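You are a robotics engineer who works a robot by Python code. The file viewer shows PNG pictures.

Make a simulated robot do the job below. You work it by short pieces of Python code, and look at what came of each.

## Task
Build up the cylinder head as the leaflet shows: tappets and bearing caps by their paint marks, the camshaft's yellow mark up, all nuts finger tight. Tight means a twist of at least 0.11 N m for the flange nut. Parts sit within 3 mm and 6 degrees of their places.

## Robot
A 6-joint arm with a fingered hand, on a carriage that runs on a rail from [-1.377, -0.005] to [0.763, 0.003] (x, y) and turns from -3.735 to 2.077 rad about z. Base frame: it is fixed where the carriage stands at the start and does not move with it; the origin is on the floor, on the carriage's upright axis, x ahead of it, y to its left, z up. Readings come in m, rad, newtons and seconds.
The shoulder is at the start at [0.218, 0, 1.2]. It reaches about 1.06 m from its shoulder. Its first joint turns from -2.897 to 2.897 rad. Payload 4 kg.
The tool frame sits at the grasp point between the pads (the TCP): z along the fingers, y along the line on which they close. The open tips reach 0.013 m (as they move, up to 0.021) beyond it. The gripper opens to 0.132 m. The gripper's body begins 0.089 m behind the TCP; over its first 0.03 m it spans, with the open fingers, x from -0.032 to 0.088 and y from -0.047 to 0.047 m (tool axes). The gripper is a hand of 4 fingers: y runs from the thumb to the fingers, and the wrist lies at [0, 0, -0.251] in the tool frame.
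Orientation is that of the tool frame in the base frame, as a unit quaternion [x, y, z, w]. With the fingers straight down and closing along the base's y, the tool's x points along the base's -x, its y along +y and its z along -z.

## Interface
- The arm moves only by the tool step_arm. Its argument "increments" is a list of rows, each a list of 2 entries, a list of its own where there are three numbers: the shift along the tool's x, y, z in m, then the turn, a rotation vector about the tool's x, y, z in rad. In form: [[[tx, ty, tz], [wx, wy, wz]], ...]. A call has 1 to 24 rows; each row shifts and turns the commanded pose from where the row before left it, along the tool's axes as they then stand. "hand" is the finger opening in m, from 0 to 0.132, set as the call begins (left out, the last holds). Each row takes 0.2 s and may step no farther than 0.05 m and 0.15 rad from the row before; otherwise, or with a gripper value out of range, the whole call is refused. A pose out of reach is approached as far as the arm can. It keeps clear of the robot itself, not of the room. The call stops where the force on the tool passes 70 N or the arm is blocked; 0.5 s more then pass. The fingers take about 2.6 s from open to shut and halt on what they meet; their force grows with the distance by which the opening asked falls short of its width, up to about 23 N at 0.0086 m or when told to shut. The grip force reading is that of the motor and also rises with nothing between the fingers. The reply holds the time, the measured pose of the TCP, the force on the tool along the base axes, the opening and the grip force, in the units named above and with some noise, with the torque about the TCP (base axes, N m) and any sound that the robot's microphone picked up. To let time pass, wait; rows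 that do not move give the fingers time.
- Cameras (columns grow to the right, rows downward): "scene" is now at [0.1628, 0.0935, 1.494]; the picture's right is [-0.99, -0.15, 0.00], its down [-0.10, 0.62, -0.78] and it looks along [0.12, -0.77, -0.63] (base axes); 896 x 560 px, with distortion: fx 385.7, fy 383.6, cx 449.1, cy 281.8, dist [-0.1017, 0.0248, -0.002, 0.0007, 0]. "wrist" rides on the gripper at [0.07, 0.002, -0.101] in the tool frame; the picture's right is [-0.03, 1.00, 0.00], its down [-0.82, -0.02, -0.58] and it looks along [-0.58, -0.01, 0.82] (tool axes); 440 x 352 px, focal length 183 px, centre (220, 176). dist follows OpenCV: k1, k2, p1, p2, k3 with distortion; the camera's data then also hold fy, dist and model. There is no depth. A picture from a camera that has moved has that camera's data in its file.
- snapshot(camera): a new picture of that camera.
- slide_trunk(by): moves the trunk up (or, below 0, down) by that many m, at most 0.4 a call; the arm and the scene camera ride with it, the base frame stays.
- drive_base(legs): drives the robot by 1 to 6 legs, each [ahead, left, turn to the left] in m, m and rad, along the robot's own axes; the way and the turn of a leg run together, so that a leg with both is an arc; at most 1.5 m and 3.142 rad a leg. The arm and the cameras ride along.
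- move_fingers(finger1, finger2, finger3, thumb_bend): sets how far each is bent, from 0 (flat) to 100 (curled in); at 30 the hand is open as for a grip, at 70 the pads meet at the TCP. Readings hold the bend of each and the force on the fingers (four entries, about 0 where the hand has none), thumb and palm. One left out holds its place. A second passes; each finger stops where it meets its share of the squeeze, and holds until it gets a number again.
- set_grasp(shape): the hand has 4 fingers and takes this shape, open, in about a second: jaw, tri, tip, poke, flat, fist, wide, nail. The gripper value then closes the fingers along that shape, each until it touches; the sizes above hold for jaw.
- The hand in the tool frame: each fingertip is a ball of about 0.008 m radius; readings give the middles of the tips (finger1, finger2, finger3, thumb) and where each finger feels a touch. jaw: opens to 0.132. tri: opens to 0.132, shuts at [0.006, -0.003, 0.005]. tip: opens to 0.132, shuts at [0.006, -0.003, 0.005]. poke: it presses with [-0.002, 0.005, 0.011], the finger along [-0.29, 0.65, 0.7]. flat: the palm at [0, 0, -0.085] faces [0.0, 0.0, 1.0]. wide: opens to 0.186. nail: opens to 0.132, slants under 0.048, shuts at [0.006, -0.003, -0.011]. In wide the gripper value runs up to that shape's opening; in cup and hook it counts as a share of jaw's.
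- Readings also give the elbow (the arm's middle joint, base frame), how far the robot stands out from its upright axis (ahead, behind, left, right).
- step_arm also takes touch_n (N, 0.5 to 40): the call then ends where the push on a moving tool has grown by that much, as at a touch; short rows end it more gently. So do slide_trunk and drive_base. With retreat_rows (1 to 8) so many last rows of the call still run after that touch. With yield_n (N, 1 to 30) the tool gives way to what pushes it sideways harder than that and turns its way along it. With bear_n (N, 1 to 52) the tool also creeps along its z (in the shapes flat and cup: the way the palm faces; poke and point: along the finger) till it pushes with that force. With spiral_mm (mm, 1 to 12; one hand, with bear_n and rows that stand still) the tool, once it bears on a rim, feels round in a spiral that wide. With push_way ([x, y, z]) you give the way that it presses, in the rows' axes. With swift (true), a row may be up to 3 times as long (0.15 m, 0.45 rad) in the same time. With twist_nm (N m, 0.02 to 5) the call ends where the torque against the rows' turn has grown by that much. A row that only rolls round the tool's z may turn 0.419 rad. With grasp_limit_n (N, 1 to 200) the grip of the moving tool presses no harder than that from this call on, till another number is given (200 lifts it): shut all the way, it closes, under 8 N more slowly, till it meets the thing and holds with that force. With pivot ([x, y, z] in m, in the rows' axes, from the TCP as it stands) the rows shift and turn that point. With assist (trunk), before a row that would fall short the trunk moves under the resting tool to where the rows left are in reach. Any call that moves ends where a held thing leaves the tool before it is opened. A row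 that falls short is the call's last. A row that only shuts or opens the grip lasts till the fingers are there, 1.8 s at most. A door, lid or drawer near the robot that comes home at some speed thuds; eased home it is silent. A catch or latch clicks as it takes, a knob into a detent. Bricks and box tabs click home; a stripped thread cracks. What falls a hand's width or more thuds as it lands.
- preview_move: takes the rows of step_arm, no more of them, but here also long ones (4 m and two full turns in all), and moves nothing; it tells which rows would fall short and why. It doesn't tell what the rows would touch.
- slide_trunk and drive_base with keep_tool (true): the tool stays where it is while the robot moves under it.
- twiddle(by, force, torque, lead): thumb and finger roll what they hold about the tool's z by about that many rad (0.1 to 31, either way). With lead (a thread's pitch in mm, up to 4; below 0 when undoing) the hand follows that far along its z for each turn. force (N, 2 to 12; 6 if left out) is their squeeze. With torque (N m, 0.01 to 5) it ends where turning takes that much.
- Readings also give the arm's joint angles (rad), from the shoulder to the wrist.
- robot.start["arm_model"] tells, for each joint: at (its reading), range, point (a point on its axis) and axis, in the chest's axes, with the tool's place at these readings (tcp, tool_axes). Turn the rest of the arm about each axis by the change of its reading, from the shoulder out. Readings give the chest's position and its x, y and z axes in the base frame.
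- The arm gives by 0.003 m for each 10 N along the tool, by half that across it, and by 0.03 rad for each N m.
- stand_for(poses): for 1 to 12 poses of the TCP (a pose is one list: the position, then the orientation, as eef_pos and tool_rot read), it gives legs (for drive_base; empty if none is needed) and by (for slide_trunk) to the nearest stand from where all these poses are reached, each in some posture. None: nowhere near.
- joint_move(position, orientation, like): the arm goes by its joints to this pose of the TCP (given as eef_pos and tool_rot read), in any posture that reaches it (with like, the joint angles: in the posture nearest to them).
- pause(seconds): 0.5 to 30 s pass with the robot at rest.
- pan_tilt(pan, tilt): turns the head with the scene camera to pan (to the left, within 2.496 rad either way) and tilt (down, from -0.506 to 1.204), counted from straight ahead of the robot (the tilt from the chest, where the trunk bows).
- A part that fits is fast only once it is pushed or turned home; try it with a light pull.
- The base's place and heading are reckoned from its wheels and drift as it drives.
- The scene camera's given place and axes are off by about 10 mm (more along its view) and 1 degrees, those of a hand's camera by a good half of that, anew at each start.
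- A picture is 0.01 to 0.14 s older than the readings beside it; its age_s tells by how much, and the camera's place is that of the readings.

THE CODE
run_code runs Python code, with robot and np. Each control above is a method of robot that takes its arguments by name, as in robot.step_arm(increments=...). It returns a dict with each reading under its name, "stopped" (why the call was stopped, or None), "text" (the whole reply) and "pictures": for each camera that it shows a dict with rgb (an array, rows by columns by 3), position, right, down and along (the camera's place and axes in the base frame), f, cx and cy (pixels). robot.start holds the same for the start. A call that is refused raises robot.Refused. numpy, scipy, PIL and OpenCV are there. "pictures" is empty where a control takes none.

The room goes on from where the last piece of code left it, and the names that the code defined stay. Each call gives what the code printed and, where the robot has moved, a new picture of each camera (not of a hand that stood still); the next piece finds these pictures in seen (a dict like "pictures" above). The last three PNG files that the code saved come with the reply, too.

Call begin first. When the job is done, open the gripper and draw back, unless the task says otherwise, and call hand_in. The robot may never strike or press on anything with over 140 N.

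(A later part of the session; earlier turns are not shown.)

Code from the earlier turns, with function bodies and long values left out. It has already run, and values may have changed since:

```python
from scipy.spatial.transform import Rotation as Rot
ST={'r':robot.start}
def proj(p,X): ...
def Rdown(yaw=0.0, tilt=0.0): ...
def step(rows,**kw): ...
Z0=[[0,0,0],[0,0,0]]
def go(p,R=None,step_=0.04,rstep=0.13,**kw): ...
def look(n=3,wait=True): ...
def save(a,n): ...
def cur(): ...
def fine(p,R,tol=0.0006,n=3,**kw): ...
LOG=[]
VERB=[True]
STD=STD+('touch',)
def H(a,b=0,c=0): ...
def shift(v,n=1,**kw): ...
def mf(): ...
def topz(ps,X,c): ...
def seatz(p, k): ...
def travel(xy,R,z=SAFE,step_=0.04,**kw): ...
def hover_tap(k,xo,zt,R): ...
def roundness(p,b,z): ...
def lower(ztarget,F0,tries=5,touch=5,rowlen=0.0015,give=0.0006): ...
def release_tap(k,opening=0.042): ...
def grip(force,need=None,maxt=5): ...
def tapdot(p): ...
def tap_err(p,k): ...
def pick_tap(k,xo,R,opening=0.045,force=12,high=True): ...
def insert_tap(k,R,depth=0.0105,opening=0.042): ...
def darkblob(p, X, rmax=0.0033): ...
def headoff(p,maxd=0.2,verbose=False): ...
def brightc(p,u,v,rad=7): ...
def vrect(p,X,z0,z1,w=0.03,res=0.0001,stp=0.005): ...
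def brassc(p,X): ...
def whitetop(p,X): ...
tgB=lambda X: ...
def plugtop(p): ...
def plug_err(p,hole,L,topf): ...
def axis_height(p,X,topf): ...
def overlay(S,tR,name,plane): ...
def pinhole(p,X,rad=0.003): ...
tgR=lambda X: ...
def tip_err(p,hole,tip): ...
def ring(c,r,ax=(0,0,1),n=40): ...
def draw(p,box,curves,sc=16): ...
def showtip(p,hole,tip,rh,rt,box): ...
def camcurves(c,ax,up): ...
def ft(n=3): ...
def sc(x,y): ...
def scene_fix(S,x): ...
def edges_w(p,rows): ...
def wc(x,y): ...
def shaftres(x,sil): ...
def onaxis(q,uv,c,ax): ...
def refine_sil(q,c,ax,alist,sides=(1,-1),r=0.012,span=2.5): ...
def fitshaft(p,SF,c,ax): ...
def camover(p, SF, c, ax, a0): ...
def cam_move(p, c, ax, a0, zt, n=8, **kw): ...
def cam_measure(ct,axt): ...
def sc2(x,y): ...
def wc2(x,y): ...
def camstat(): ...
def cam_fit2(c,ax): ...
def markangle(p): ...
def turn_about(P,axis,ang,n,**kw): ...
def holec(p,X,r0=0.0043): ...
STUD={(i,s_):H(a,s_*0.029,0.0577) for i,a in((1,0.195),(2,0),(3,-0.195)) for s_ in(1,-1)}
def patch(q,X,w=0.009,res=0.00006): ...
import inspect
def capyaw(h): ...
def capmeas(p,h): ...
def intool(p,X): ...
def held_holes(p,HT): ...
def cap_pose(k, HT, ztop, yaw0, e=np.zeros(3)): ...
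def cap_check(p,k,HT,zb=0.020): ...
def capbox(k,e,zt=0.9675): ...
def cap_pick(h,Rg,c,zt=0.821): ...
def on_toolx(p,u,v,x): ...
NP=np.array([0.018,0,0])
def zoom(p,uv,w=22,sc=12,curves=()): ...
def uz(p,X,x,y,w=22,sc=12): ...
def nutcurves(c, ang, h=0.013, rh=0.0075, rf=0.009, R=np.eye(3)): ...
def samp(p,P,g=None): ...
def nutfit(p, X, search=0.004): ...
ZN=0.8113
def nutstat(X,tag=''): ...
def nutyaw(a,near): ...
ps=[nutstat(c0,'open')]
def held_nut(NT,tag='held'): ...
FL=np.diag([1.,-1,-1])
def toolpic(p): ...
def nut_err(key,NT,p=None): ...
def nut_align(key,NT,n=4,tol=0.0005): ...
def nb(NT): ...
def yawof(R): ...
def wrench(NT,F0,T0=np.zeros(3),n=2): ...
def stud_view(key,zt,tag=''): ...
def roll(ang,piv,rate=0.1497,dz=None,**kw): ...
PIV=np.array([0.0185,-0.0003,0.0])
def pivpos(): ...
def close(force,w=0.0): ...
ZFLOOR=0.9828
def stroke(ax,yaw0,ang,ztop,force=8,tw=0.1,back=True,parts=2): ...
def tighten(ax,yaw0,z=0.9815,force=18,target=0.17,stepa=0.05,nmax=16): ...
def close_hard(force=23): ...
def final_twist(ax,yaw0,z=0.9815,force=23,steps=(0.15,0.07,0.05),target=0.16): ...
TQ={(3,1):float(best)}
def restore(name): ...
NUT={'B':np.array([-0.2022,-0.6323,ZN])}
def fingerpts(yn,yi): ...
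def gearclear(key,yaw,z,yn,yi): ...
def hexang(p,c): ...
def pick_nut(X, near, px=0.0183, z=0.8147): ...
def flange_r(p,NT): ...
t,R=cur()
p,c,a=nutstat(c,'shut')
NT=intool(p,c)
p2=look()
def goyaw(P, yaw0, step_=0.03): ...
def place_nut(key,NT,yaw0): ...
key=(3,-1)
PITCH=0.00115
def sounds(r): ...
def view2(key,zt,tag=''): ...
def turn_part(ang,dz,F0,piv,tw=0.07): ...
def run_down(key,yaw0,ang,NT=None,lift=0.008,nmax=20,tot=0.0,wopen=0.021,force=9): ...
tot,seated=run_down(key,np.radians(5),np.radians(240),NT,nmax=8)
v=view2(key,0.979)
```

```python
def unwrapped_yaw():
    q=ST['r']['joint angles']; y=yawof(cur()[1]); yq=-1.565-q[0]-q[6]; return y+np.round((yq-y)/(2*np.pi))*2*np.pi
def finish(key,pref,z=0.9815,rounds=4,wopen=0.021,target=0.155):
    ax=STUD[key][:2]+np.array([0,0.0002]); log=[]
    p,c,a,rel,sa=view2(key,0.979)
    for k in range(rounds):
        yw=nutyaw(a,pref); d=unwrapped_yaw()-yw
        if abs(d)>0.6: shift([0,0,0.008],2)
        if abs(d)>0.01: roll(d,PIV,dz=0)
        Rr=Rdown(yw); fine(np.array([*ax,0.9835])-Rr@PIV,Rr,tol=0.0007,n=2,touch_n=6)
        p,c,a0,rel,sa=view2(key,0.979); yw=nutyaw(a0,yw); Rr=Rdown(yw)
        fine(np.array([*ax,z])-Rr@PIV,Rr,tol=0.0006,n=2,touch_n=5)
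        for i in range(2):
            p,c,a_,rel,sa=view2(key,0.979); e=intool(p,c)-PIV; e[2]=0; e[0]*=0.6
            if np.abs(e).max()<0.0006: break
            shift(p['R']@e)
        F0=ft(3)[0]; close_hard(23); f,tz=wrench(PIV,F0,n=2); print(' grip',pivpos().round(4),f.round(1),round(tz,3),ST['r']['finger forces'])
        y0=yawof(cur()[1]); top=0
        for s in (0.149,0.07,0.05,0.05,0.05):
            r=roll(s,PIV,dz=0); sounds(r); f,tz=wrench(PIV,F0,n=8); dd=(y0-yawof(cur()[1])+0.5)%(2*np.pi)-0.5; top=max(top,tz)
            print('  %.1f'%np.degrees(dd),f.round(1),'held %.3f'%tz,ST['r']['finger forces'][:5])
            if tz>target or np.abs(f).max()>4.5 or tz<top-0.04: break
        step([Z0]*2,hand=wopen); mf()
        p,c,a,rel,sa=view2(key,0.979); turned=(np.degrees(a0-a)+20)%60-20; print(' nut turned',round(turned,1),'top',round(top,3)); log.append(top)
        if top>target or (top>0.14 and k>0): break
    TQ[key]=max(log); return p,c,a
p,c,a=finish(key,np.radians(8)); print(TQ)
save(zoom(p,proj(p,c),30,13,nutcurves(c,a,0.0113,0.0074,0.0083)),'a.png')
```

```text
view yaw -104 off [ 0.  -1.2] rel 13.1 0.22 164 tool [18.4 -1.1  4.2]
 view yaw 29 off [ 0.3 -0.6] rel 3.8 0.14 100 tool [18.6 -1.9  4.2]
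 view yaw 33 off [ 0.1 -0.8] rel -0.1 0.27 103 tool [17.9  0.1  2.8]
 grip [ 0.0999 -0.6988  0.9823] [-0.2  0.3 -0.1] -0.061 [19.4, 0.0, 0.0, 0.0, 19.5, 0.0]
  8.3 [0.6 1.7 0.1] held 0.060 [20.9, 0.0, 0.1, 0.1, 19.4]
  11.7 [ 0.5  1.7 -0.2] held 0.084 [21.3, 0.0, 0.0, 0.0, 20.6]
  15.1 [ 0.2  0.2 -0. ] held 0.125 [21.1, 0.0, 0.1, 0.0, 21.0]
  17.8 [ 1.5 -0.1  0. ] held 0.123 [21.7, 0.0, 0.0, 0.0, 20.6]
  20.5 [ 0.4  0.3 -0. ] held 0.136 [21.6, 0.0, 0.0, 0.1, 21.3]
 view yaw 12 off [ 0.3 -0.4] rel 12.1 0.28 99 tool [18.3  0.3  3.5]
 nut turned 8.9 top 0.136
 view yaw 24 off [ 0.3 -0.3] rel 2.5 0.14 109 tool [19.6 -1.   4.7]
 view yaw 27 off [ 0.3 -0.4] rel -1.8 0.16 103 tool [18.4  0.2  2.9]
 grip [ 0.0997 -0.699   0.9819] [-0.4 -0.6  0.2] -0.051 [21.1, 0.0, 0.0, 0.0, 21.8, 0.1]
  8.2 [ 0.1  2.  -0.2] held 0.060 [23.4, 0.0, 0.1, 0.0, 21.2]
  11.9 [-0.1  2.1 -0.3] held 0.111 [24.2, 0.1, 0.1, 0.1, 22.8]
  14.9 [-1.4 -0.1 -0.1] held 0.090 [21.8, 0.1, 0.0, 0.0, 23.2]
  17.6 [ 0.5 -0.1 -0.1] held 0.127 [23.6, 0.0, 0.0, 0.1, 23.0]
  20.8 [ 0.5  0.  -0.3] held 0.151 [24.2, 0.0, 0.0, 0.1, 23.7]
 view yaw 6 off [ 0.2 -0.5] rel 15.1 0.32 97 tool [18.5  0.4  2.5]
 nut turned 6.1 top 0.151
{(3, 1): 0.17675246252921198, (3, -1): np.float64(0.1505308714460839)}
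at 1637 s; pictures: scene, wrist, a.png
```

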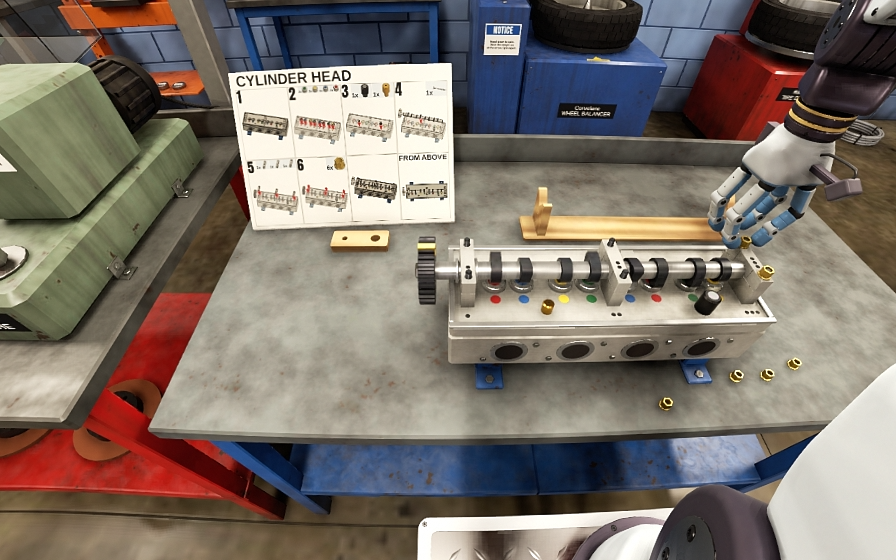

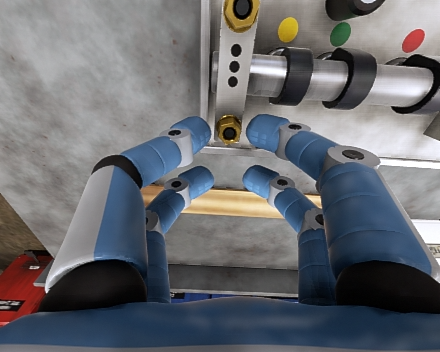

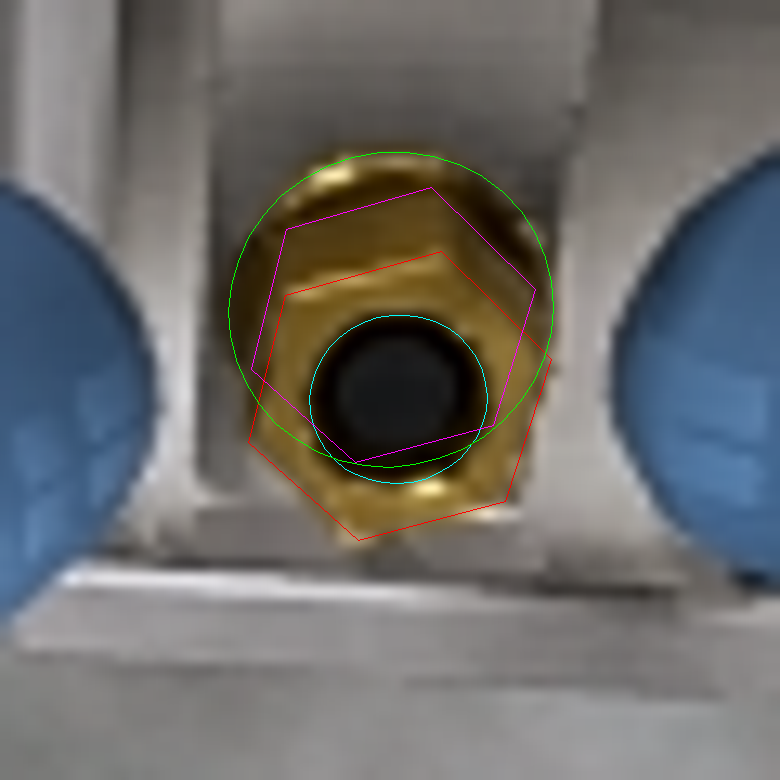

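```python
src=inspect.getsource(finish).replace("yw=nutyaw(a0,yw); Rr","yw=nutyaw(a0,yw)-0.05; Rr").replace("TQ[key]=max(log)","TQ[key]=round(float(max(log+[TQ.get(key,0)])),3)").replace("target=0.155","target=0.16")
exec(src); FINISH_SRC=src
p,c,a=finish(key,np.radians(8),rounds=1); print(TQ)
save(zoom(p,proj(p,c),30,13,nutcurves(c,a,0.0113,0.0074,0.0083)),'b.png')
shift([0,0,0.045],4,touch_n=6); step([Z0],hand=0.026)
NUT['C']=np.array([-0.0375,-0.5956,ZN]); NUT['D']=np.array([0.0205,-0.5777,ZN])
X=NUT['C']; yw=np.radians(-154); Rg=Rdown(yw); P=X-Rg@NP; P[2]=1.02; goyaw(P,yw); P[2]=0.87; go(P,Rg,step_=0.025); P[2]=0.835; go(P,Rg,step_=0.012,touch_n=6)
p=look(); save(p['rgb'],'a.png')
```

```text
view yaw 6 off [ 0.3 -0.4] rel 15.1 0.32 96 tool [18.6  0.4  2.2]
 view yaw 21 off [ 0.3 -0.5] rel -0.8 0.19 101 tool [18.7 -0.2  4.8]
 view yaw 17 off [-0.3 -0.9] rel 5.1 0.24 98 tool [18.1 -0.4  3.5]
 grip [ 0.1005 -0.6982  0.9817] [-0.7  0.1  0.1] -0.001 [20.4, 0.0, 0.1, 0.1, 20.4, 0.0]
  8.0 [-0.5 -0.7  0. ] held 0.095 [22.4, 0.0, 0.1, 0.0, 23.2]
  12.1 [-1.2 -0.5  0.1] held 0.140 [22.9, 0.1, 0.1, 0.0, 24.3]
  14.9 [-0.7  0.1  0.4] held 0.160 [23.0, 0.1, 0.0, 0.0, 23.2]
 view yaw 2 off [-0.1 -0.7] rel 12.1 0.16 109 tool [18.2 -0.2  2.4]
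 nut turned 6.2 top 0.16
{(3, 1): 0.17675246252921198, (3, -1): 0.16}
at 1676 s; pictures: scene, wrist, b.png, a.png
```

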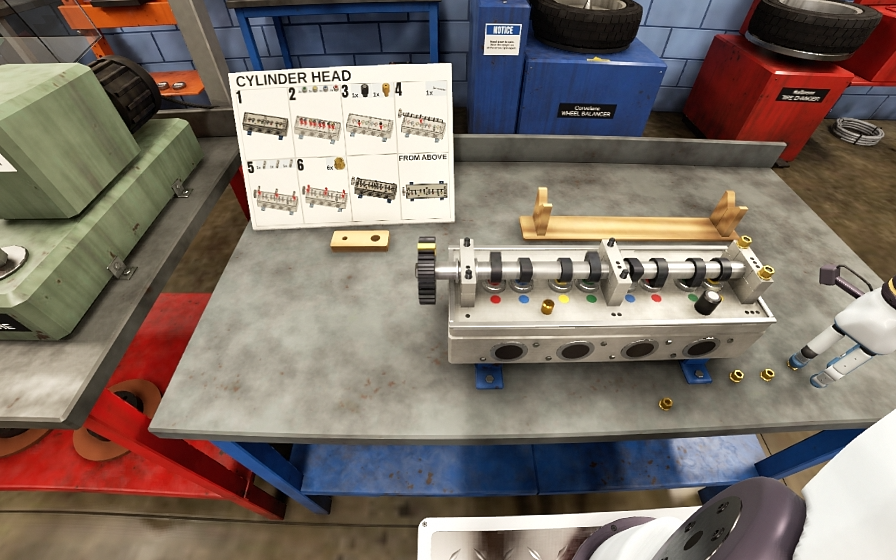

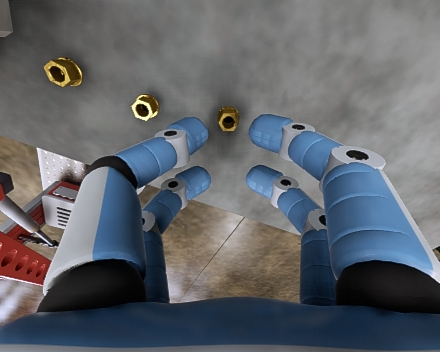

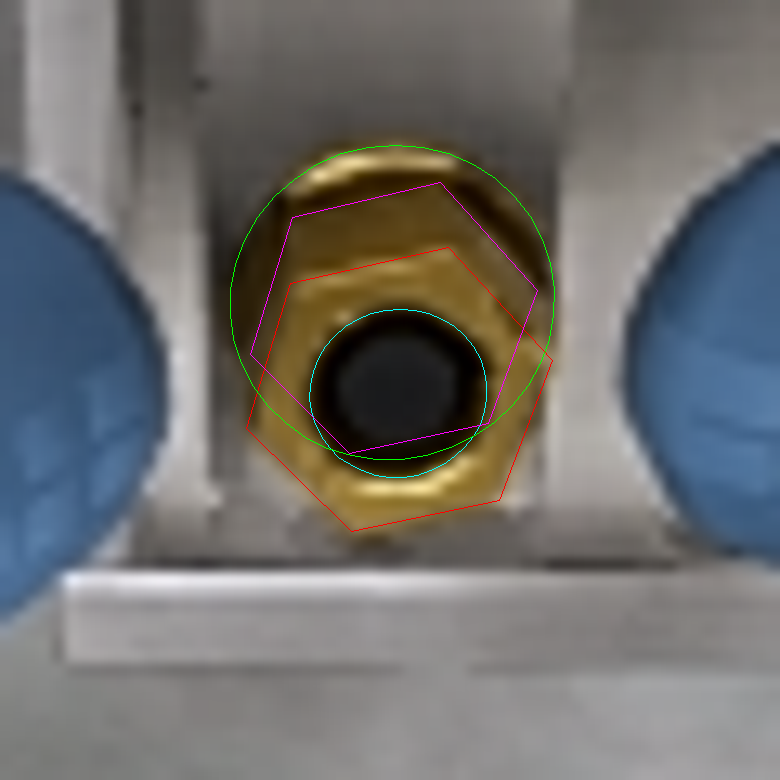

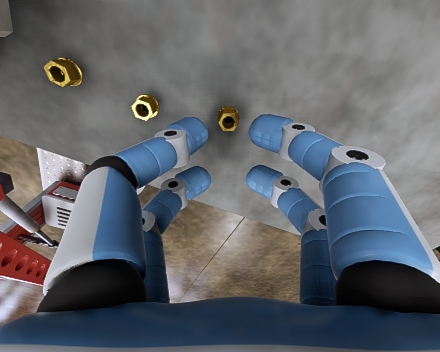

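```python
holds=[];cur_h=[]
for r in LOG:
    if r['time']<1350 or 'mean force' not in r: 
        if len(cur_h)>=8: holds.append(cur_h[-8:])
        cur_h=[]; continue
    if r['finger forces'][0]>18:
        R=Rot.from_quat(r['tool_rot']).as_matrix(); cur_h.append((np.array(r['torque'])-np.cross(R@np.array([0.0185,0,0.005]),r['mean force']))[2])
    else:
        if len(cur_h)>=8: holds.append(cur_h[-8:])
        cur_h=[]
Hh=np.array(holds); print(Hh.round(2)); big=Hh[Hh.mean(1)>0.12]; print(big.mean(0).round(3))
for k in 'DE':
    c,a,s=nutfit(p,NUT[k],0.004); print(k,c,np.degrees(a),s); NUT[k]=c
NT=pick_nut(NUT['C'],np.radians(-154)); print(flange_r(look(),NT))
```

```text
[[0.14 0.11 0.11 0.13 0.15 0.09 0.1  0.1 ]
 [0.1  0.1  0.07 0.12 0.11 0.09 0.12 0.12]
 [0.14 0.14 0.19 0.19 0.17 0.19 0.19 0.21]
 [0.05 0.08 0.05 0.04 0.05 0.05 0.08 0.06]
 [0.06 0.1  0.09 0.1  0.06 0.06 0.11 0.07]
 [0.15 0.11 0.14 0.11 0.11 0.13 0.1  0.14]
 [0.11 0.1  0.1  0.12 0.1  0.14 0.11 0.2 ]
 [0.13 0.15 0.15 0.17 0.13 0.14 0.11 0.11]
 [0.06 0.03 0.07 0.03 0.04 0.1  0.08 0.07]
 [0.09 0.09 0.09 0.13 0.12 0.12 0.1  0.16]
 [0.1  0.11 0.11 0.11 0.07 0.07 0.08 0.07]
 [0.15 0.15 0.13 0.13 0.11 0.14 0.1  0.11]
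 [0.18 0.14 0.16 0.17 0.12 0.14 0.13 0.16]
 [0.05 0.11 0.07 0.1  0.08 0.07 0.16 0.14]
 [0.17 0.15 0.09 0.12 0.09 0.18 0.16 0.19]
 [0.21 0.17 0.11 0.15 0.16 0.2  0.16 0.16]]
[0.154 0.138 0.132 0.146 0.124 0.157 0.134 0.158]
D [ 0.0209 -0.5774  0.8113] 2.9205734865517385 (167, 15.0, np.float64(8.8))
E [ 0.0735 -0.5772  0.8113] 53.05470379784847 (146, 19.0, np.float64(8.7))
seen [-0.0369 -0.595   0.8113] 26.5 (119, 11.4, np.float64(8.8))
open nut [17.2  0.5  3.5] rel -29.8 144 ff [0.1, 0.0, 0.0, 0.0, 0.1] gf 0.0 w 0.027 tips [[17.5, 20.2, 5.2], [18.4, -20.9, 5.3]]
open nut [18.4  0.1  3.9] rel -29.9 147 ff [0.0, 0.1, 0.1, 0.0, 0.1] gf 0.0 w 0.027 tips [[17.5, 20.2, 5.2], [18.4, -20.9, 5.3]]
[ 0.11  0.25 -0.3 ]
shut nut [18.2 -0.2  3.8] rel -28.7 122 ff [6.3, 0.0, 0.0, 0.0, 6.2] gf 8.3 w 0.0058 tips [[18.0, 11.9, 3.8], [17.8, -12.4, 4.9]]
lifted [18.2 -0.2  3.8] (100, 14.5, np.float64(9.1)) [6.3, 0.0, 0.0, 0.0, 6.4, 0.0]
8.70000000000001
at 1692 s; pictures: scene, wrist, a.png
```

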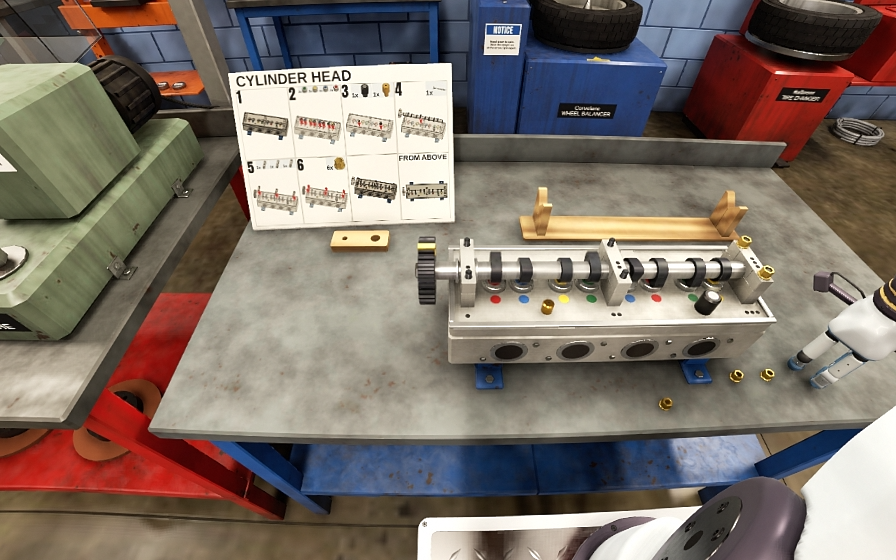

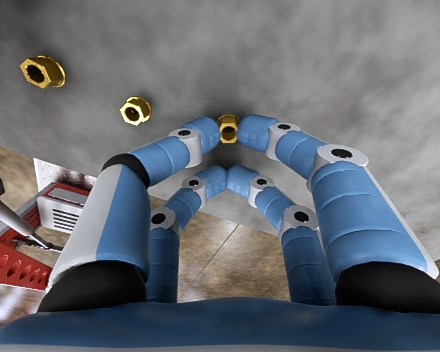

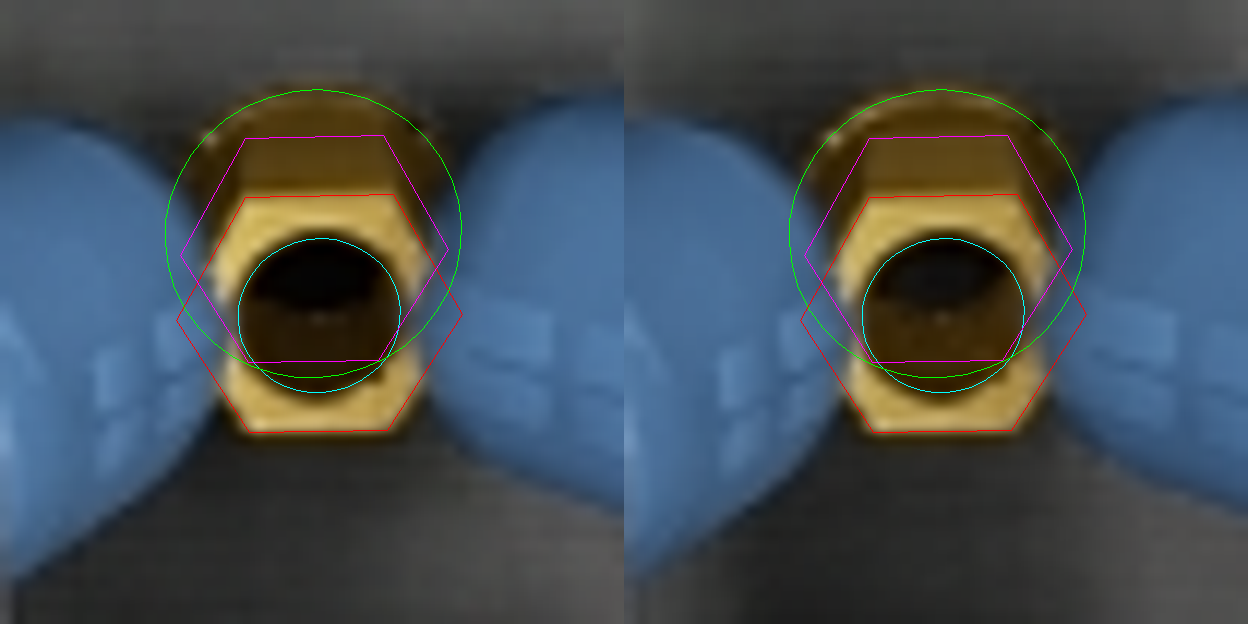

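```python
key=(2,1); b=place_nut(key,NT,np.radians(5))
```

```text
e [-0.   0.3 -0. ] stud-nutbottom [-0.8  0.9 -4.7]
  e [ 0.2  0.8 -0. ] stud-nutbottom [-0.7 -0.  -4.6]
  e [ 0.2 -0.1 -0. ] stud-nutbottom [ 0.3 -0.2 -5. ]
 flange 8.70000000000001 [6.2, 0.0, 0.0, 0.0, 6.1, 0.0]
  e [ 0.8  0.5 -0. ] stud-nutbottom [ 0.3 -0.2 -1.2]
   [ 0.2952 -0.6395  0.9794] [0.  0.1 0.2]
   [ 0.2954 -0.6392  0.9779] [ 0.3 -0.3  0.2]
   [ 0.295  -0.6395  0.9768] [-0.2 -0.1  0.2]
   [ 0.2949 -0.6394  0.9759] [-0.1 -0.4  0.3]
   [ 0.2951 -0.6394  0.9747] [ 0.3 -0.2  0.5]
   [ 0.2948 -0.6401  0.9727] [ 0.6 -1.4  0. ]
   [ 0.2955 -0.6395  0.9718] [ 0.7 -1.9 -1.2]
   [ 0.2956 -0.6395  0.9713] [ 0.4 -1.  -0. ]
   [ 0.2958 -0.6399  0.9712] [ 0.5 -0.5  1.9]
 flange 8.20000000000001
at 1719 s; pictures: scene, wrist, a.png
```

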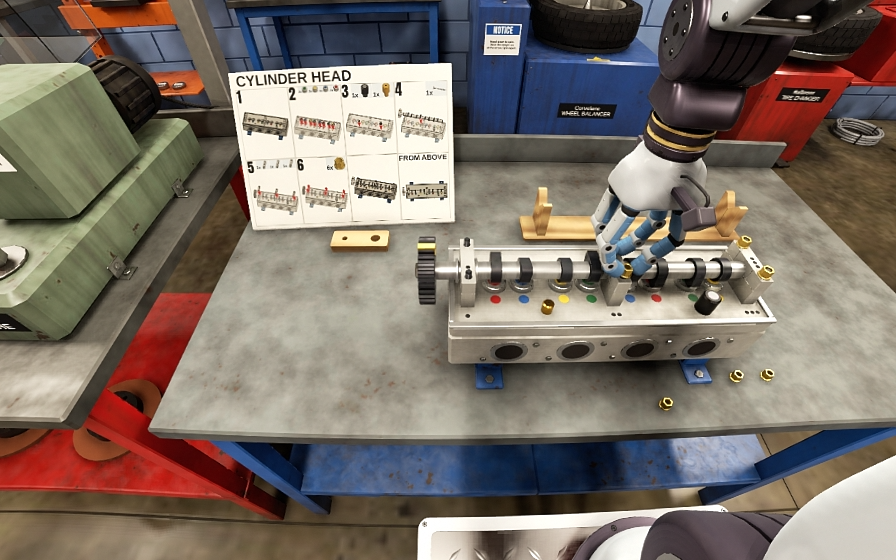

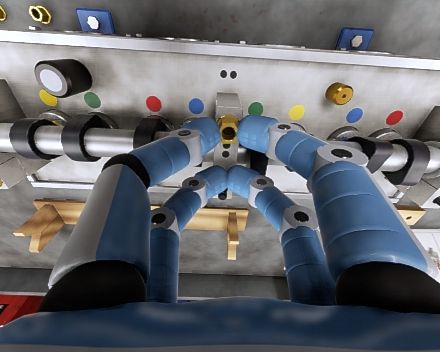

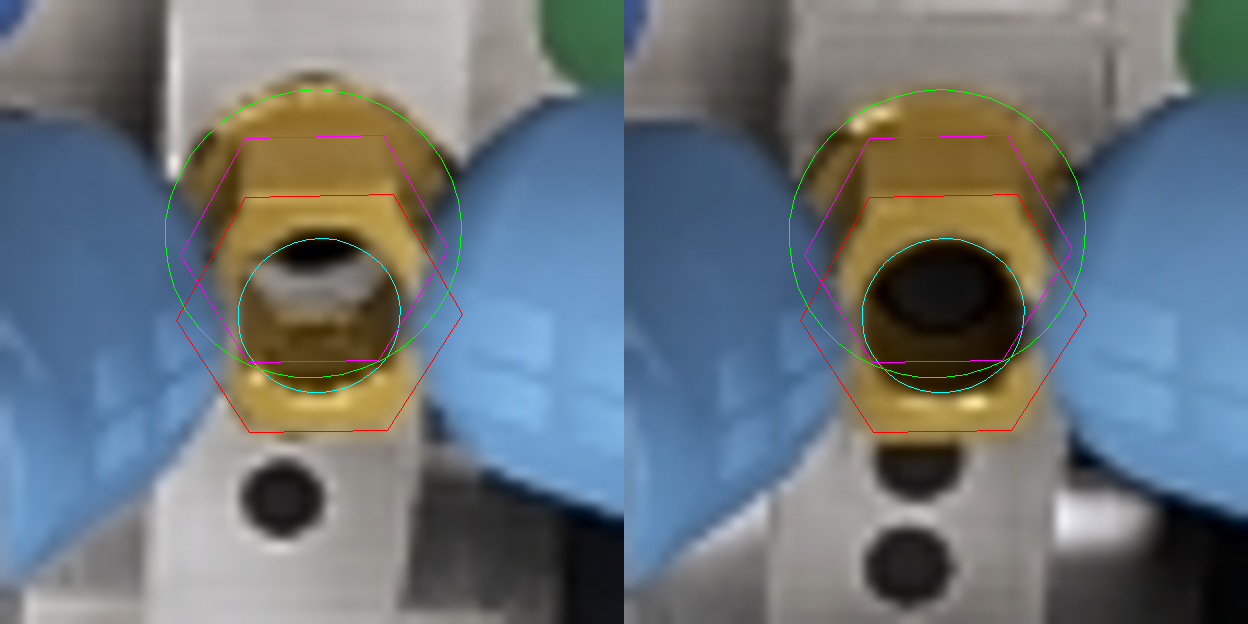

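```python
tot,seated=run_down(key,np.radians(5),np.radians(240),NT,nmax=8)
print(np.degrees(tot),seated)
if seated:
    p,c,a=finish(key,np.radians(-172)); print(TQ)
else: p,c,a,_,_=view2(key,0.979)
save(zoom(p,proj(p,c),30,13,nutcurves(c,a,0.0113,0.0074,0.0083)),'a.png')
```

```text
0 total 240  | [-0.6  1.4  0.6] 0.031 z0.9864 | [0.9 0.8 0.5] 0.012 z0.9866
 view yaw 5 off [-0.  -0.7] rel 5.2 0.19 134 tool [18.  -0.4  2.4]
1 total 479  | [-0.2  0.   0. ] -0.018 z0.9852 | [ 0.8 -0.6 -0. ] 0.012 z0.9853
 view yaw 5 off [-0.  -0.6] rel 6.0 0.2 133 tool [19.   0.   3.7]
2 total 719  | [ 0.9  0.8 -0.3] 0.001 z0.9853 | [ 2.6  1.4 -0.7] 0.022 z0.9847
 view yaw 5 off [-0.1 -0.7] rel 7.1 0.16 129 tool [18.5  0.   3.5]
3 total 959  | [1.6 2.9 0.2] 0.019 z0.9842 | [1.5 1.4 0.2] 0.012 z0.9843
 view yaw 5 off [-0.1 -0.6] rel 1.6 0.17 133 tool [18.6 -0.8  3.1]
4 total 1199  | [-1.5 -0.8 -0.3] 0.014 z0.9841 | [-2.7  2.  -0.1] -0.021 z0.9832
 view yaw 5 off [ 0.  -0.5] rel 3.3 0.18 125 tool [18.2  0.3  3.9]
5 total 1439  | [ 2.2  0.  -0. ] 0.014 z0.9826 | [ 1.5 -2.9  0.1] 0.021 z0.9832
 view yaw 5 off [-0.  -0.5] rel 6.4 0.19 128 tool [18.4  0.4  4.5]
   twist stop at 68 [-5.8  0.2  0.1] 0.033
6 total 1559  | [-8.4  8.2  0.1] 0.094 z0.9833
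1558.8516871687254 True
 view yaw -115 off [-0.2 -0.3] rel -16.9 0.18 142 tool [25.6 -0.5  4.2]
 view yaw 169 off [ 0.3 -0.2] rel -1.3 0.23 144 tool [18.4 -0.3  4.8]
 view yaw 165 off [ 0.5 -0.4] rel 2.3 0.23 136 tool [19.  -0.7  2.6]
 grip [ 0.2949 -0.6394  0.9815] [0.8 0.1 0.1] 0.087 [20.6, 0.0, 0.1, 0.1, 21.4, 0.0]
  8.2 [-1.  -2.8 -0.1] held 0.250 [25.7, 0.1, 0.1, 0.0, 23.8]
 view yaw 156 off [-0.3  1. ] rel 9.3 0.25 135 tool [18.5 -0.7  3. ]
 nut turned 2.3 top 0.25
{(3, 1): 0.17675246252921198, (3, -1): 0.16, (2, 1): 0.25}
at 1876 s; pictures: scene, wrist, a.png
```

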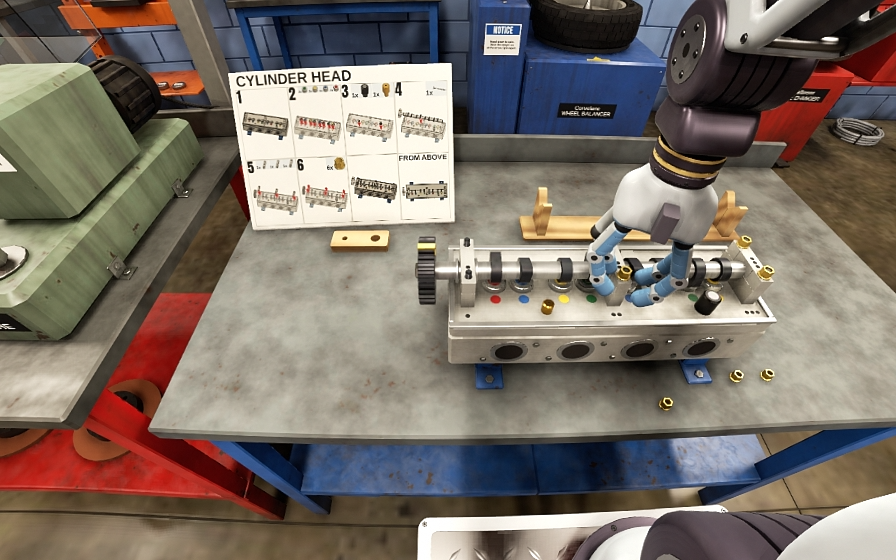

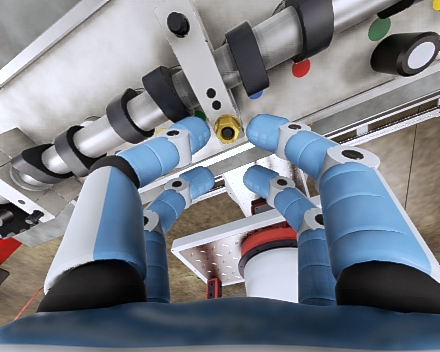

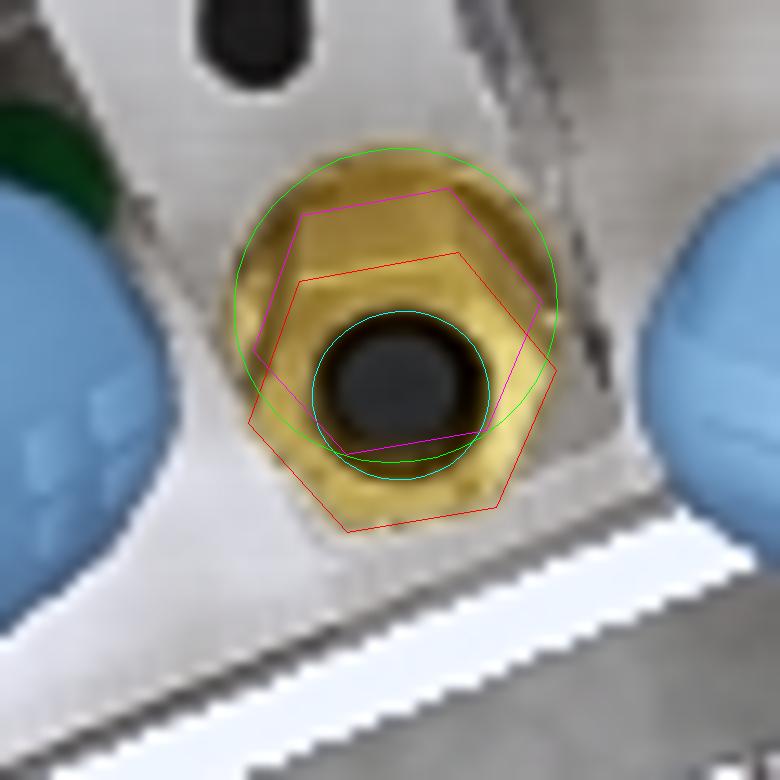

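```python
print(ft(10))
for r in LOG[-45:]:
    if 'mean force' in r: print(r['time'],r['mean force'],r['torque'],r['finger forces'][:5],[l for l in r['text'].split('\n') if l.startswith('touch')])
```

```text
(array([ 0.002,  0.032, -0.074]), array([ 0.003, -0.003, -0.011]))
1851.3 [-8.58, 8.11, 0.31] [0.05, 0.03, 0.18] [5.3, 0.1, 0.0, 0.0, 14.5] ['touch: [[0.0196, 0.0051, 0.0045], -, -, [0.0202, -0.0074, 0.0055]]']
1851.8 [-8.28, 8.07, -0.06] [0.02, 0.02, 0.16] [5.3, 0.1, 0.0, 0.0, 14.5] ['touch: [[0.0205, 0.0043, 0.0052], -, -, [0.0196, -0.0065, 0.0054]]']
1852.3 [-8.53, 8.26, 0.07] [0.06, 0.04, 0.16] [5.3, 0.0, 0.0, 0.1, 14.4] ['touch: [[0.0198, 0.0054, 0.005], -, -, [0.02, -0.0074, 0.0052]]']
1852.8 [-8.24, 7.95, 0.28] [0.06, 0.07, 0.18] [5.2, 0.0, 0.1, 0.0, 14.6] ['touch: [[0.0194, 0.0048, 0.0047], -, -, [0.0199, -0.0064, 0.0042]]']
1855.7 [-0.78, 0.96, -0.21] [0.0, -0.02, 0.0] [0.0, 0.0, 0.0, 0.0, 0.0] []
1856.2 [-0.13, 0.0, -0.19] [0.03, -0.01, 0.03] [0.0, 0.0, 0.0, 0.0, 0.0] []
1860.8 [-0.16, -0.08, -0.26] [0.0, -0.01, -0.02] [0.1, 0.0, 0.1, 0.0, 0.1] []
1862.6 [0.02, 0.14, 0.1] [0.01, -0.01, 0.02] [0.1, 0.0, 0.1, 0.1, 0.0] []
1863.1 [-0.25, -0.04, -0.15] [-0.03, 0.0, 0.01] [0.0, 0.0, 0.0, 0.1, 0.1] []
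1863.6 [0.04, -0.19, -0.1] [0.01, 0.0, 0.01] [0.0, 0.1, 0.0, 0.0, 0.0] []
1864.1 [-0.35, -0.08, 0.33] [0.03, -0.01, 0.07] [0.1, 0.0, 0.0, 0.0, 0.0] []
1865.4 [0.21, -0.03, 0.15] [0.0, -0.02, -0.03] [4.3, 0.1, 0.1, 0.0, 3.8] ['touch: [[0.0175, 0.0067, 0.0049], -, -, [0.0194, -0.0071, 0.0053]]']
1865.9 [-0.52, -0.17, -0.11] [-0.04, 0.01, -0.02] [7.7, 0.0, 0.0, 0.0, 7.4] ['touch: [[0.0182, 0.0057, 0.0058], -, -, [0.0194, -0.0072, 0.0041]]']
1866.5 [-0.18, 0.0, -0.01] [0.07, 0.08, 0.02] [19.6, 0.0, 0.0, 0.0, 20.2] ['touch: [[0.0157, 0.0083, 0.0104], -, -, [0.0189, -0.0063, 0.005]]']
1867.0 [1.03, 0.31, -0.02] [0.04, 0.12, 0.08] [20.7, 0.0, 0.0, 0.0, 21.4] ['touch: [[0.0159, 0.008, 0.0099], -, -, [0.0187, -0.0065, 0.0046]]']
1867.5 [0.3, 0.04, 0.15] [0.01, 0.11, 0.08] [20.8, 0.0, 0.1, 0.1, 21.5] ['touch: [[0.016, 0.0081, 0.0095], -, -, [0.0188, -0.0074, 0.0057]]']
1868.0 [0.83, -0.1, 0.02] [0.04, 0.08, 0.12] [20.6, 0.0, 0.1, 0.1, 21.4] ['touch: [[0.0164, 0.0079, 0.0099], -, -, [0.0194, -0.0071, 0.0054]]']
1869.2 [-1.54, -2.5, 0.24] [-0.03, 0.25, 0.24] [25.2, 0.0, 0.0, 0.1, 23.3] ['touch: [[0.0148, 0.0107, 0.0123], -, -, [0.0181, -0.0072, 0.0055]]']
1869.7 [-1.11, -3.22, -0.22] [-0.04, 0.23, 0.25] [25.1, 0.1, 0.0, 0.1, 23.2] ['touch: [[0.0154, 0.0097, 0.0124], -, -, [0.0181, -0.008, 0.0054]]']
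1870.2 [-1.06, -2.78, -0.24] [-0.02, 0.2, 0.25] [25.2, 0.0, 0.0, 0.0, 23.2] ['touch: [[0.0153, 0.0101, 0.0123], -, -, [0.0176, -0.0068, 0.0048]]']
1870.7 [-1.07, -2.66, -0.1] [-0.05, 0.23, 0.27] [25.1, 0.1, 0.1, 0.1, 23.2] ['touch: [[0.0153, 0.0104, 0.0118], -, -, [0.018, -0.0066, 0.0052]]']
1871.2 [-1.34, -3.35, 0.01] [-0.03, 0.22, 0.23] [25.2, 0.1, 0.0, 0.0, 23.2] ['touch: [[0.0147, 0.0094, 0.0119], -, -, [0.0183, -0.0072, 0.0045]]']
1871.7 [-1.47, -2.77, -0.05] [-0.04, 0.22, 0.27] [25.7, 0.0, 0.1, 0.0, 23.5] ['touch: [[0.015, 0.0095, 0.012], -, -, [0.019, -0.0068, 0.0044]]']
1872.2 [-1.01, -3.06, 0.18] [-0.03, 0.19, 0.27] [25.5, 0.1, 0.1, 0.0, 23.6] ['touch: [[0.0148, 0.0099, 0.0126], -, -, [0.019, -0.0072, 0.0052]]']
1872.7 [-1.17, -2.86, -0.25] [-0.04, 0.2, 0.24] [25.7, 0.1, 0.1, 0.0, 23.8] ['touch: [[0.0152, 0.0102, 0.012], -, -, [0.0181, -0.0071, 0.0041]]']
1874.3 [-0.28, -0.88, 0.07] [-0.01, 0.0, 0.01] [0.0, 0.1, 0.0, 0.0, 0.0] []
1875.1 [0.2, 0.07, -0.11] [-0.01, 0.0, 0.01] [0.0, 0.0, 0.0, 0.1, 0.1] []
1875.7 [-0.05, 0.15, -0.06] [0.0, -0.02, 0.02] [0.1, 0.0, 0.0, 0.0, 0.1] []
1876.2 [-0.48, 0.28, -0.08] [0.03, 0.02, -0.02] [0.0, 0.0, 0.0, 0.0, 0.0] []
1876.7 [0.34, -0.28, 0.11] [0.01, -0.03, -0.02] [0.0, 0.0, 0.0, 0.1, 0.1] []
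1877.2 [-0.2, -0.07, -0.12] [0.02, 0.02, -0.06] [0.0, 0.0, 0.0, 0.0, 0.0] []
1877.7 [0.21, -0.2, 0.43] [0.01, -0.02, -0.03] [0.1, 0.0, 0.1, 0.0, 0.0] []
1878.2 [-0.13, 0.33, 0.16] [-0.03, -0.02, 0.0] [0.0, 0.0, 0.0, 0.0, 0.0] []
1878.7 [-0.16, -0.08, -0.64] [0.0, -0.02, 0.01] [0.0, 0.0, 0.0, 0.1, 0.0] []
1879.2 [0.16, -0.03, 0.01] [0.01, -0.01, -0.01] [0.0, 0.1, 0.1, 0.1, 0.0] []
1879.7 [-0.06, 0.63, -0.06] [-0.01, 0.03, 0.01] [0.1, 0.0, 0.0, 0.0, 0.0] []
1880.2 [0.27, -0.09, -0.6] [0.02, 0.0, -0.01] [0.0, 0.1, 0.0, 0.0, 0.1] []
1880.8 [0.07, -0.17, 0.05] [-0.03, 0.0, 0.02] [0.1, 0.1, 0.1, 0.0, 0.0] []
at 1881 s; pictures: scene, wrist
```

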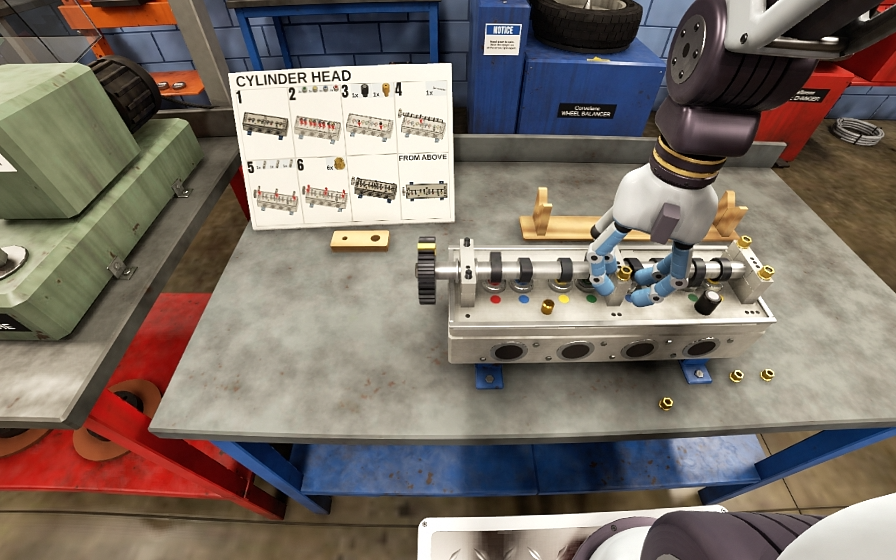

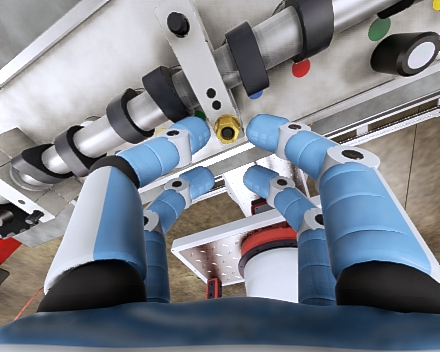

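```python
import re
def touches(r):
    for l in r['text'].split('\n'):
        if l.startswith('touch'): return eval(re.sub(r'-(?=[,\]])','None',l.split(':',1)[1]))
    return [None]*4
def hold_stats(rs):
    tz=[];tc=[]
    for r in rs:
        R=Rot.from_quat(r['tool_rot']).as_matrix(); T=np.array(r['torque'])-np.cross(R@np.array([0.0185,0,0.005]),r['mean force']); tz.append(T)
        t=touches(r); tc.append([t[0] or [np.nan]*3,t[3] or [np.nan]*3])
    return np.mean(tz,0),np.mean(tc,0)*1000
run=[]
for r in LOG:
    if r['time']<1350: continue
    if 'mean force' in r and r['finger forces'][0]>18: run.append(r)
    else:
        if len(run)>=8: T,tc=hold_stats(run[-8:]); print(run[-1]['time'],T.round(3),tc.round(1).tolist())
        run=[]
```

```text
1357.9 [-0.012  0.01   0.115] [[18.1, 7.0, 5.2], [19.0, -5.9, 4.0]]
1362.7 [-0.003  0.017  0.103] [[18.1, 7.1, 5.1], [18.9, -6.1, 4.2]]
1367.6 [0.01  0.028 0.177] [[17.9, 6.8, 4.7], [19.8, -6.2, 3.9]]
1578.9 [-0.053 -0.035  0.058] [[17.8, 7.2, 4.0], [18.0, -6.1, 4.1]]
1583.7 [-0.044 -0.018  0.082] [[18.0, 7.1, 4.2], [18.4, -5.9, 3.8]]
1588.7 [-0.048 -0.038  0.124] [[17.9, 7.2, 4.2], [19.1, -6.1, 4.1]]
1593.5 [-0.044 -0.021  0.122] [[18.1, 7.0, 4.1], [19.1, -5.9, 4.3]]
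1598.3 [-0.053 -0.026  0.135] [[18.0, 7.0, 4.2], [19.2, -6.2, 3.8]]
1615.0 [ 0.009 -0.014  0.061] [[18.2, 7.1, 5.1], [18.1, -6.2, 4.9]]
1619.8 [ 0.012 -0.016  0.111] [[18.0, 7.0, 4.8], [18.1, -6.0, 5.1]]
1624.6 [-0.014  0.004  0.09 ] [[18.0, 7.0, 5.0], [18.7, -6.2, 4.9]]
1629.4 [-0.013  0.005  0.127] [[18.0, 7.1, 4.8], [19.0, -5.9, 5.0]]
1634.2 [ 0.005 -0.005  0.15 ] [[18.2, 6.9, 4.9], [18.0, -5.8, 5.2]]
1651.6 [-0.018  0.004  0.099] [[18.0, 6.8, 4.3], [18.4, -7.0, 3.7]]
1656.4 [ 0.011 -0.01   0.143] [[17.6, 7.1, 4.2], [18.3, -7.0, 3.9]]
1661.3 [ 0.013 -0.012  0.163] [[17.8, 7.1, 4.7], [18.6, -6.7, 4.0]]
1872.7 [-0.022  0.212  0.252] [[15.1, 10.0, 12.2], [18.3, -7.1, 4.9]]
at 1881 s; pictures: none, as the robot has not moved
```

```python
def finish(key,pref,z=0.9825,rounds=4,wopen=0.021,target=0.16):
    ax=STUD[key][:2]+np.array([0,0.0002]); log=[]
    p,c,a,rel,sa=view2(key,0.979)
    for k in range(rounds):
        yw=nutyaw(a,pref); d=unwrapped_yaw()-yw
        if abs(d)>0.6: shift([0,0,0.008],2)
        if abs(d)>0.01: roll(d,PIV,dz=0)
        Rr=Rdown(yw); fine(np.array([*ax,0.9835])-Rr@PIV,Rr,tol=0.0007,n=2,touch_n=6)
        p,c,a0,rel,sa=view2(key,0.979); yw=nutyaw(a0,yw)-0.04; Rr=Rdown(yw)
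        fine(np.array([*ax,z])-Rr@PIV,Rr,tol=0.0006,n=2,touch_n=5)
        for i in range(3):
            p,c,a_,rel,sa=view2(key,0.979); e=intool(p,c)-PIV; e[2]=0; e[0]*=0.6; ez=z-cur()[0][2]
            if np.abs(e).max()<0.0006 and abs(ez)<0.0006: break
            shift(p['R']@e+[0,0,ez])
        F0=ft(3)[0]; close_hard(23); f,tz=wrench(PIV,F0,n=2); print(' grip',pivpos().round(4),f.round(1),round(tz,3),ST['r']['finger forces'])
        y0=yawof(cur()[1]); top=0
        for s in (0.149,0.07,0.05,0.05,0.05):
            r=roll(s,PIV,dz=0); sounds(r); f,tz=wrench(PIV,F0,n=8); dd=(y0-yawof(cur()[1])+0.5)%(2*np.pi)-0.5
            T,tc=hold_stats(LOG[-8:]); idle=max(max(x['finger forces'][1:4]) for x in LOG[-8:])
            clean=tc[:,2].max()<6.5 and np.abs(T[:2]).max()<0.08 and idle<0.5
            print('  %.1f'%np.degrees(dd),f.round(1),'held %.3f'%tz,'clean' if clean else 'NOT CLEAN',T[:2].round(2),tc.round(1).tolist(),ST['r']['finger forces'][:5])
            if not clean: z+=0.0006; break
            top=max(top,tz)
            if tz>target or np.abs(f).max()>4.5 or tz<top-0.04: break
        step([Z0]*2,hand=wopen); mf()
        p,c,a,rel,sa=view2(key,0.979); turned=(np.degrees(a0-a)+20)%60-20; print(' nut turned',round(turned,1),'top',round(top,3)); log.append(top)
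        if top>target or (top>0.15 and k>0): break
    TQ[key]=round(float(max(log+[TQ.get(key,0)])),3); return p,c,a
TQ[(2,1)]=0
p,c,a=finish(key,np.radians(-172)); print(TQ)
save(zoom(p,proj(p,c),30,13,nutcurves(c,a,0.0113,0.0074,0.0083)),'a.png')
```

```text
view yaw 156 off [-0.3  0.9] rel 9.6 0.25 137 tool [18.5 -0.7  3. ]
 view yaw 165 off [ 0.6 -0.4] rel -0.3 0.23 140 tool [17.7 -0.5  5.1]
 view yaw 163 off [ 0.2 -0.3] rel 4.4 0.17 131 tool [18.6  0.5  3.2]
 view yaw 163 off [ 0.6 -0.4] rel 3.8 0.24 132 tool [18.5 -0.5  3.8]
 view yaw 163 off [ 0.5 -0.4] rel 3.6 0.27 134 tool [18.5 -0.5  2.8]
 grip [ 0.2955 -0.6391  0.9815] [ 0.5 -0.1 -0.1] 0.06 [20.8, 0.0, 0.0, 0.1, 21.3, 0.1]
  8.4 [-1.9 -4.3  0.2] held 0.278 NOT CLEAN [-0.03  0.2 ] [[14.8, 10.1, 12.0], [17.9, -7.3, 5.1]] [25.8, 0.0, 0.1, 0.0, 22.9]
 view yaw 155 off [-0.3  0.4] rel 5.0 0.27 138 tool [17.5 -0.1  2.7]
 nut turned 5.5 top 0
 view yaw 159 off [0.8 0.6] rel 4.1 0.31 129 tool [19.3 -0.3  4.5]
 view yaw 161 off [ 0.5 -0.5] rel 5.1 0.23 132 tool [19.  -0.   3.6]
 view yaw 161 off [ 0.4 -0.6] rel 3.5 0.3 135 tool [18.6 -1.   4.8]
 view yaw 161 off [ 0.5 -0.2] rel 4.2 0.29 136 tool [17.9  0.2  3.8]
 grip [ 0.2964 -0.6409  0.9823] [ 0.8 -0.3  0.1] 0.0 [20.3, 0.0, 0.1, 0.1, 20.8, 0.1]
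  8.2 [-1.4 -0.7  0.1] held 0.084 clean [ 0.04 -0.01] [[18.1, 7.0, 4.0], [18.6, -5.9, 4.3]] [21.9, 0.0, 0.1, 0.0, 20.4]
  12.3 [-0.8 -1.4  0.1] held 0.087 clean [ 0.03 -0.04] [[17.9, 6.9, 3.7], [19.0, -6.2, 4.8]] [21.3, 0.0, 0.1, 0.0, 21.3]
  15.1 [-0.4 -0.4  0. ] held 0.101 clean [ 0.04 -0.05] [[18.0, 7.0, 4.1], [18.8, -7.1, 5.0]] [21.7, 0.0, 0.0, 0.0, 21.7]
  17.9 [-1.  -0.2 -0.1] held 0.116 clean [ 0.   -0.04] [[18.1, 7.0, 3.7], [18.9, -7.1, 5.2]] [22.3, 0.0, 0.0, 0.0, 21.8]
  20.6 [-1.1  0.8  0.1] held 0.119 clean [ 0.04 -0.06] [[17.9, 7.1, 4.1], [19.1, -7.2, 5.1]] [22.7, 0.1, 0.0, 0.0, 21.5]
 view yaw 140 off [0.4 0.7] rel 9.7 0.32 137 tool [18.1  0.1  3.7]
 nut turned 13.6 top 0.119
 view yaw -150 off [ 0.5 -0.3] rel 13.7 0.08 120 tool [18.8 -0.4  3.6]
 view yaw -138 off [-0.  -0.2] rel -11.0 0.16 147 tool [19.5  0.2  3.5]
 view yaw -138 off [ 0.  -0.3] rel -11.3 0.16 152 tool [18.8 -0.5  4.3]
 grip [ 0.2953 -0.6395  0.9828] [-0.1  0.6  0.1] -0.047 [20.3, 0.0, 0.1, 0.1, 20.9, 0.0]
  8.5 [-0.2  1.2  0.1] held 0.032 clean [0.06 0.04] [[18.9, 6.0, 5.1], [18.1, -7.3, 4.9]] [20.8, 0.0, 0.0, 0.0, 20.8]
  12.6 [-0.3 -0.7  0. ] held 0.058 clean [0.04 0.02] [[17.8, 6.0, 3.9], [18.2, -6.9, 5.1]] [21.8, 0.0, 0.0, 0.0, 21.2]
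  15.1 [-1.5 -1.9  0.1] held 0.088 clean [0.03 0.01] [[18.0, 6.1, 3.7], [18.4, -6.9, 5.3]] [23.0, 0.0, 0.0, 0.0, 20.6]
  18.0 [-0.9  0.1 -0. ] held 0.106 clean [ 0.04 -0.  ] [[18.1, 6.0, 3.9], [19.0, -6.9, 5.0]] [22.2, 0.0, 0.0, 0.0, 21.4]
  21.0 [-0.1  0.2 -0.1] held 0.133 clean [ 0.06 -0.01] [[18.1, 6.0, 4.1], [19.3, -7.0, 5.0]] [22.0, 0.1, 0.0, 0.0, 22.2]
 view yaw -160 off [ 0.3 -0.4] rel 11.4 0.23 108 tool [18.3 -0.7  4.7]
 nut turned 12.1 top 0.133
 view yaw -148 off [ 0.1 -0.2] rel -3.5 0.03 129 tool [19.3 -0.2  5.2]
 view yaw -154 off [ 0.2 -0.3] rel 3.8 0.08 119 tool [19.4 -0.   4.4]
 grip [ 0.2954 -0.6384  0.983 ] [0.7 0.4 0.1] 0.014 [20.4, 0.0, 0.0, 0.0, 21.2, 0.0]
  8.0 [ 0.1 -2.3  0. ] held 0.117 clean [0. 0.] [[18.1, 7.0, 5.0], [19.2, -6.0, 5.0]] [22.7, 0.0, 0.0, 0.0, 21.5]
  11.9 [ 1.1 -0.2  0.1] held 0.128 clean [0.01 0.02] [[17.9, 7.1, 5.2], [18.9, -6.0, 4.9]] [22.5, 0.0, 0.0, 0.0, 23.3]
  14.6 [2.9 0.2 0.1] held 0.157 clean [0. 0.] [[16.9, 6.9, 5.0], [19.0, -6.0, 4.9]] [22.1, 0.1, 0.0, 0.0, 24.6]
  17.8 [ 2.7  0.8 -0. ] held 0.167 clean [ 0.01 -0.01] [[17.0, 7.0, 4.9], [19.8, -5.9, 4.8]] [22.2, 0.0, 0.0, 0.0, 25.0]
 view yaw -172 off [-0.2 -0. ] rel 13.2 0.3 143 tool [18.9 -0.6  4.8]
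 nut turned 7.3 top 0.167
{(3, 1): 0.17675246252921198, (3, -1): 0.16, (2, 1): 0.167}
at 2010 s; pictures: scene, wrist, a.png
```

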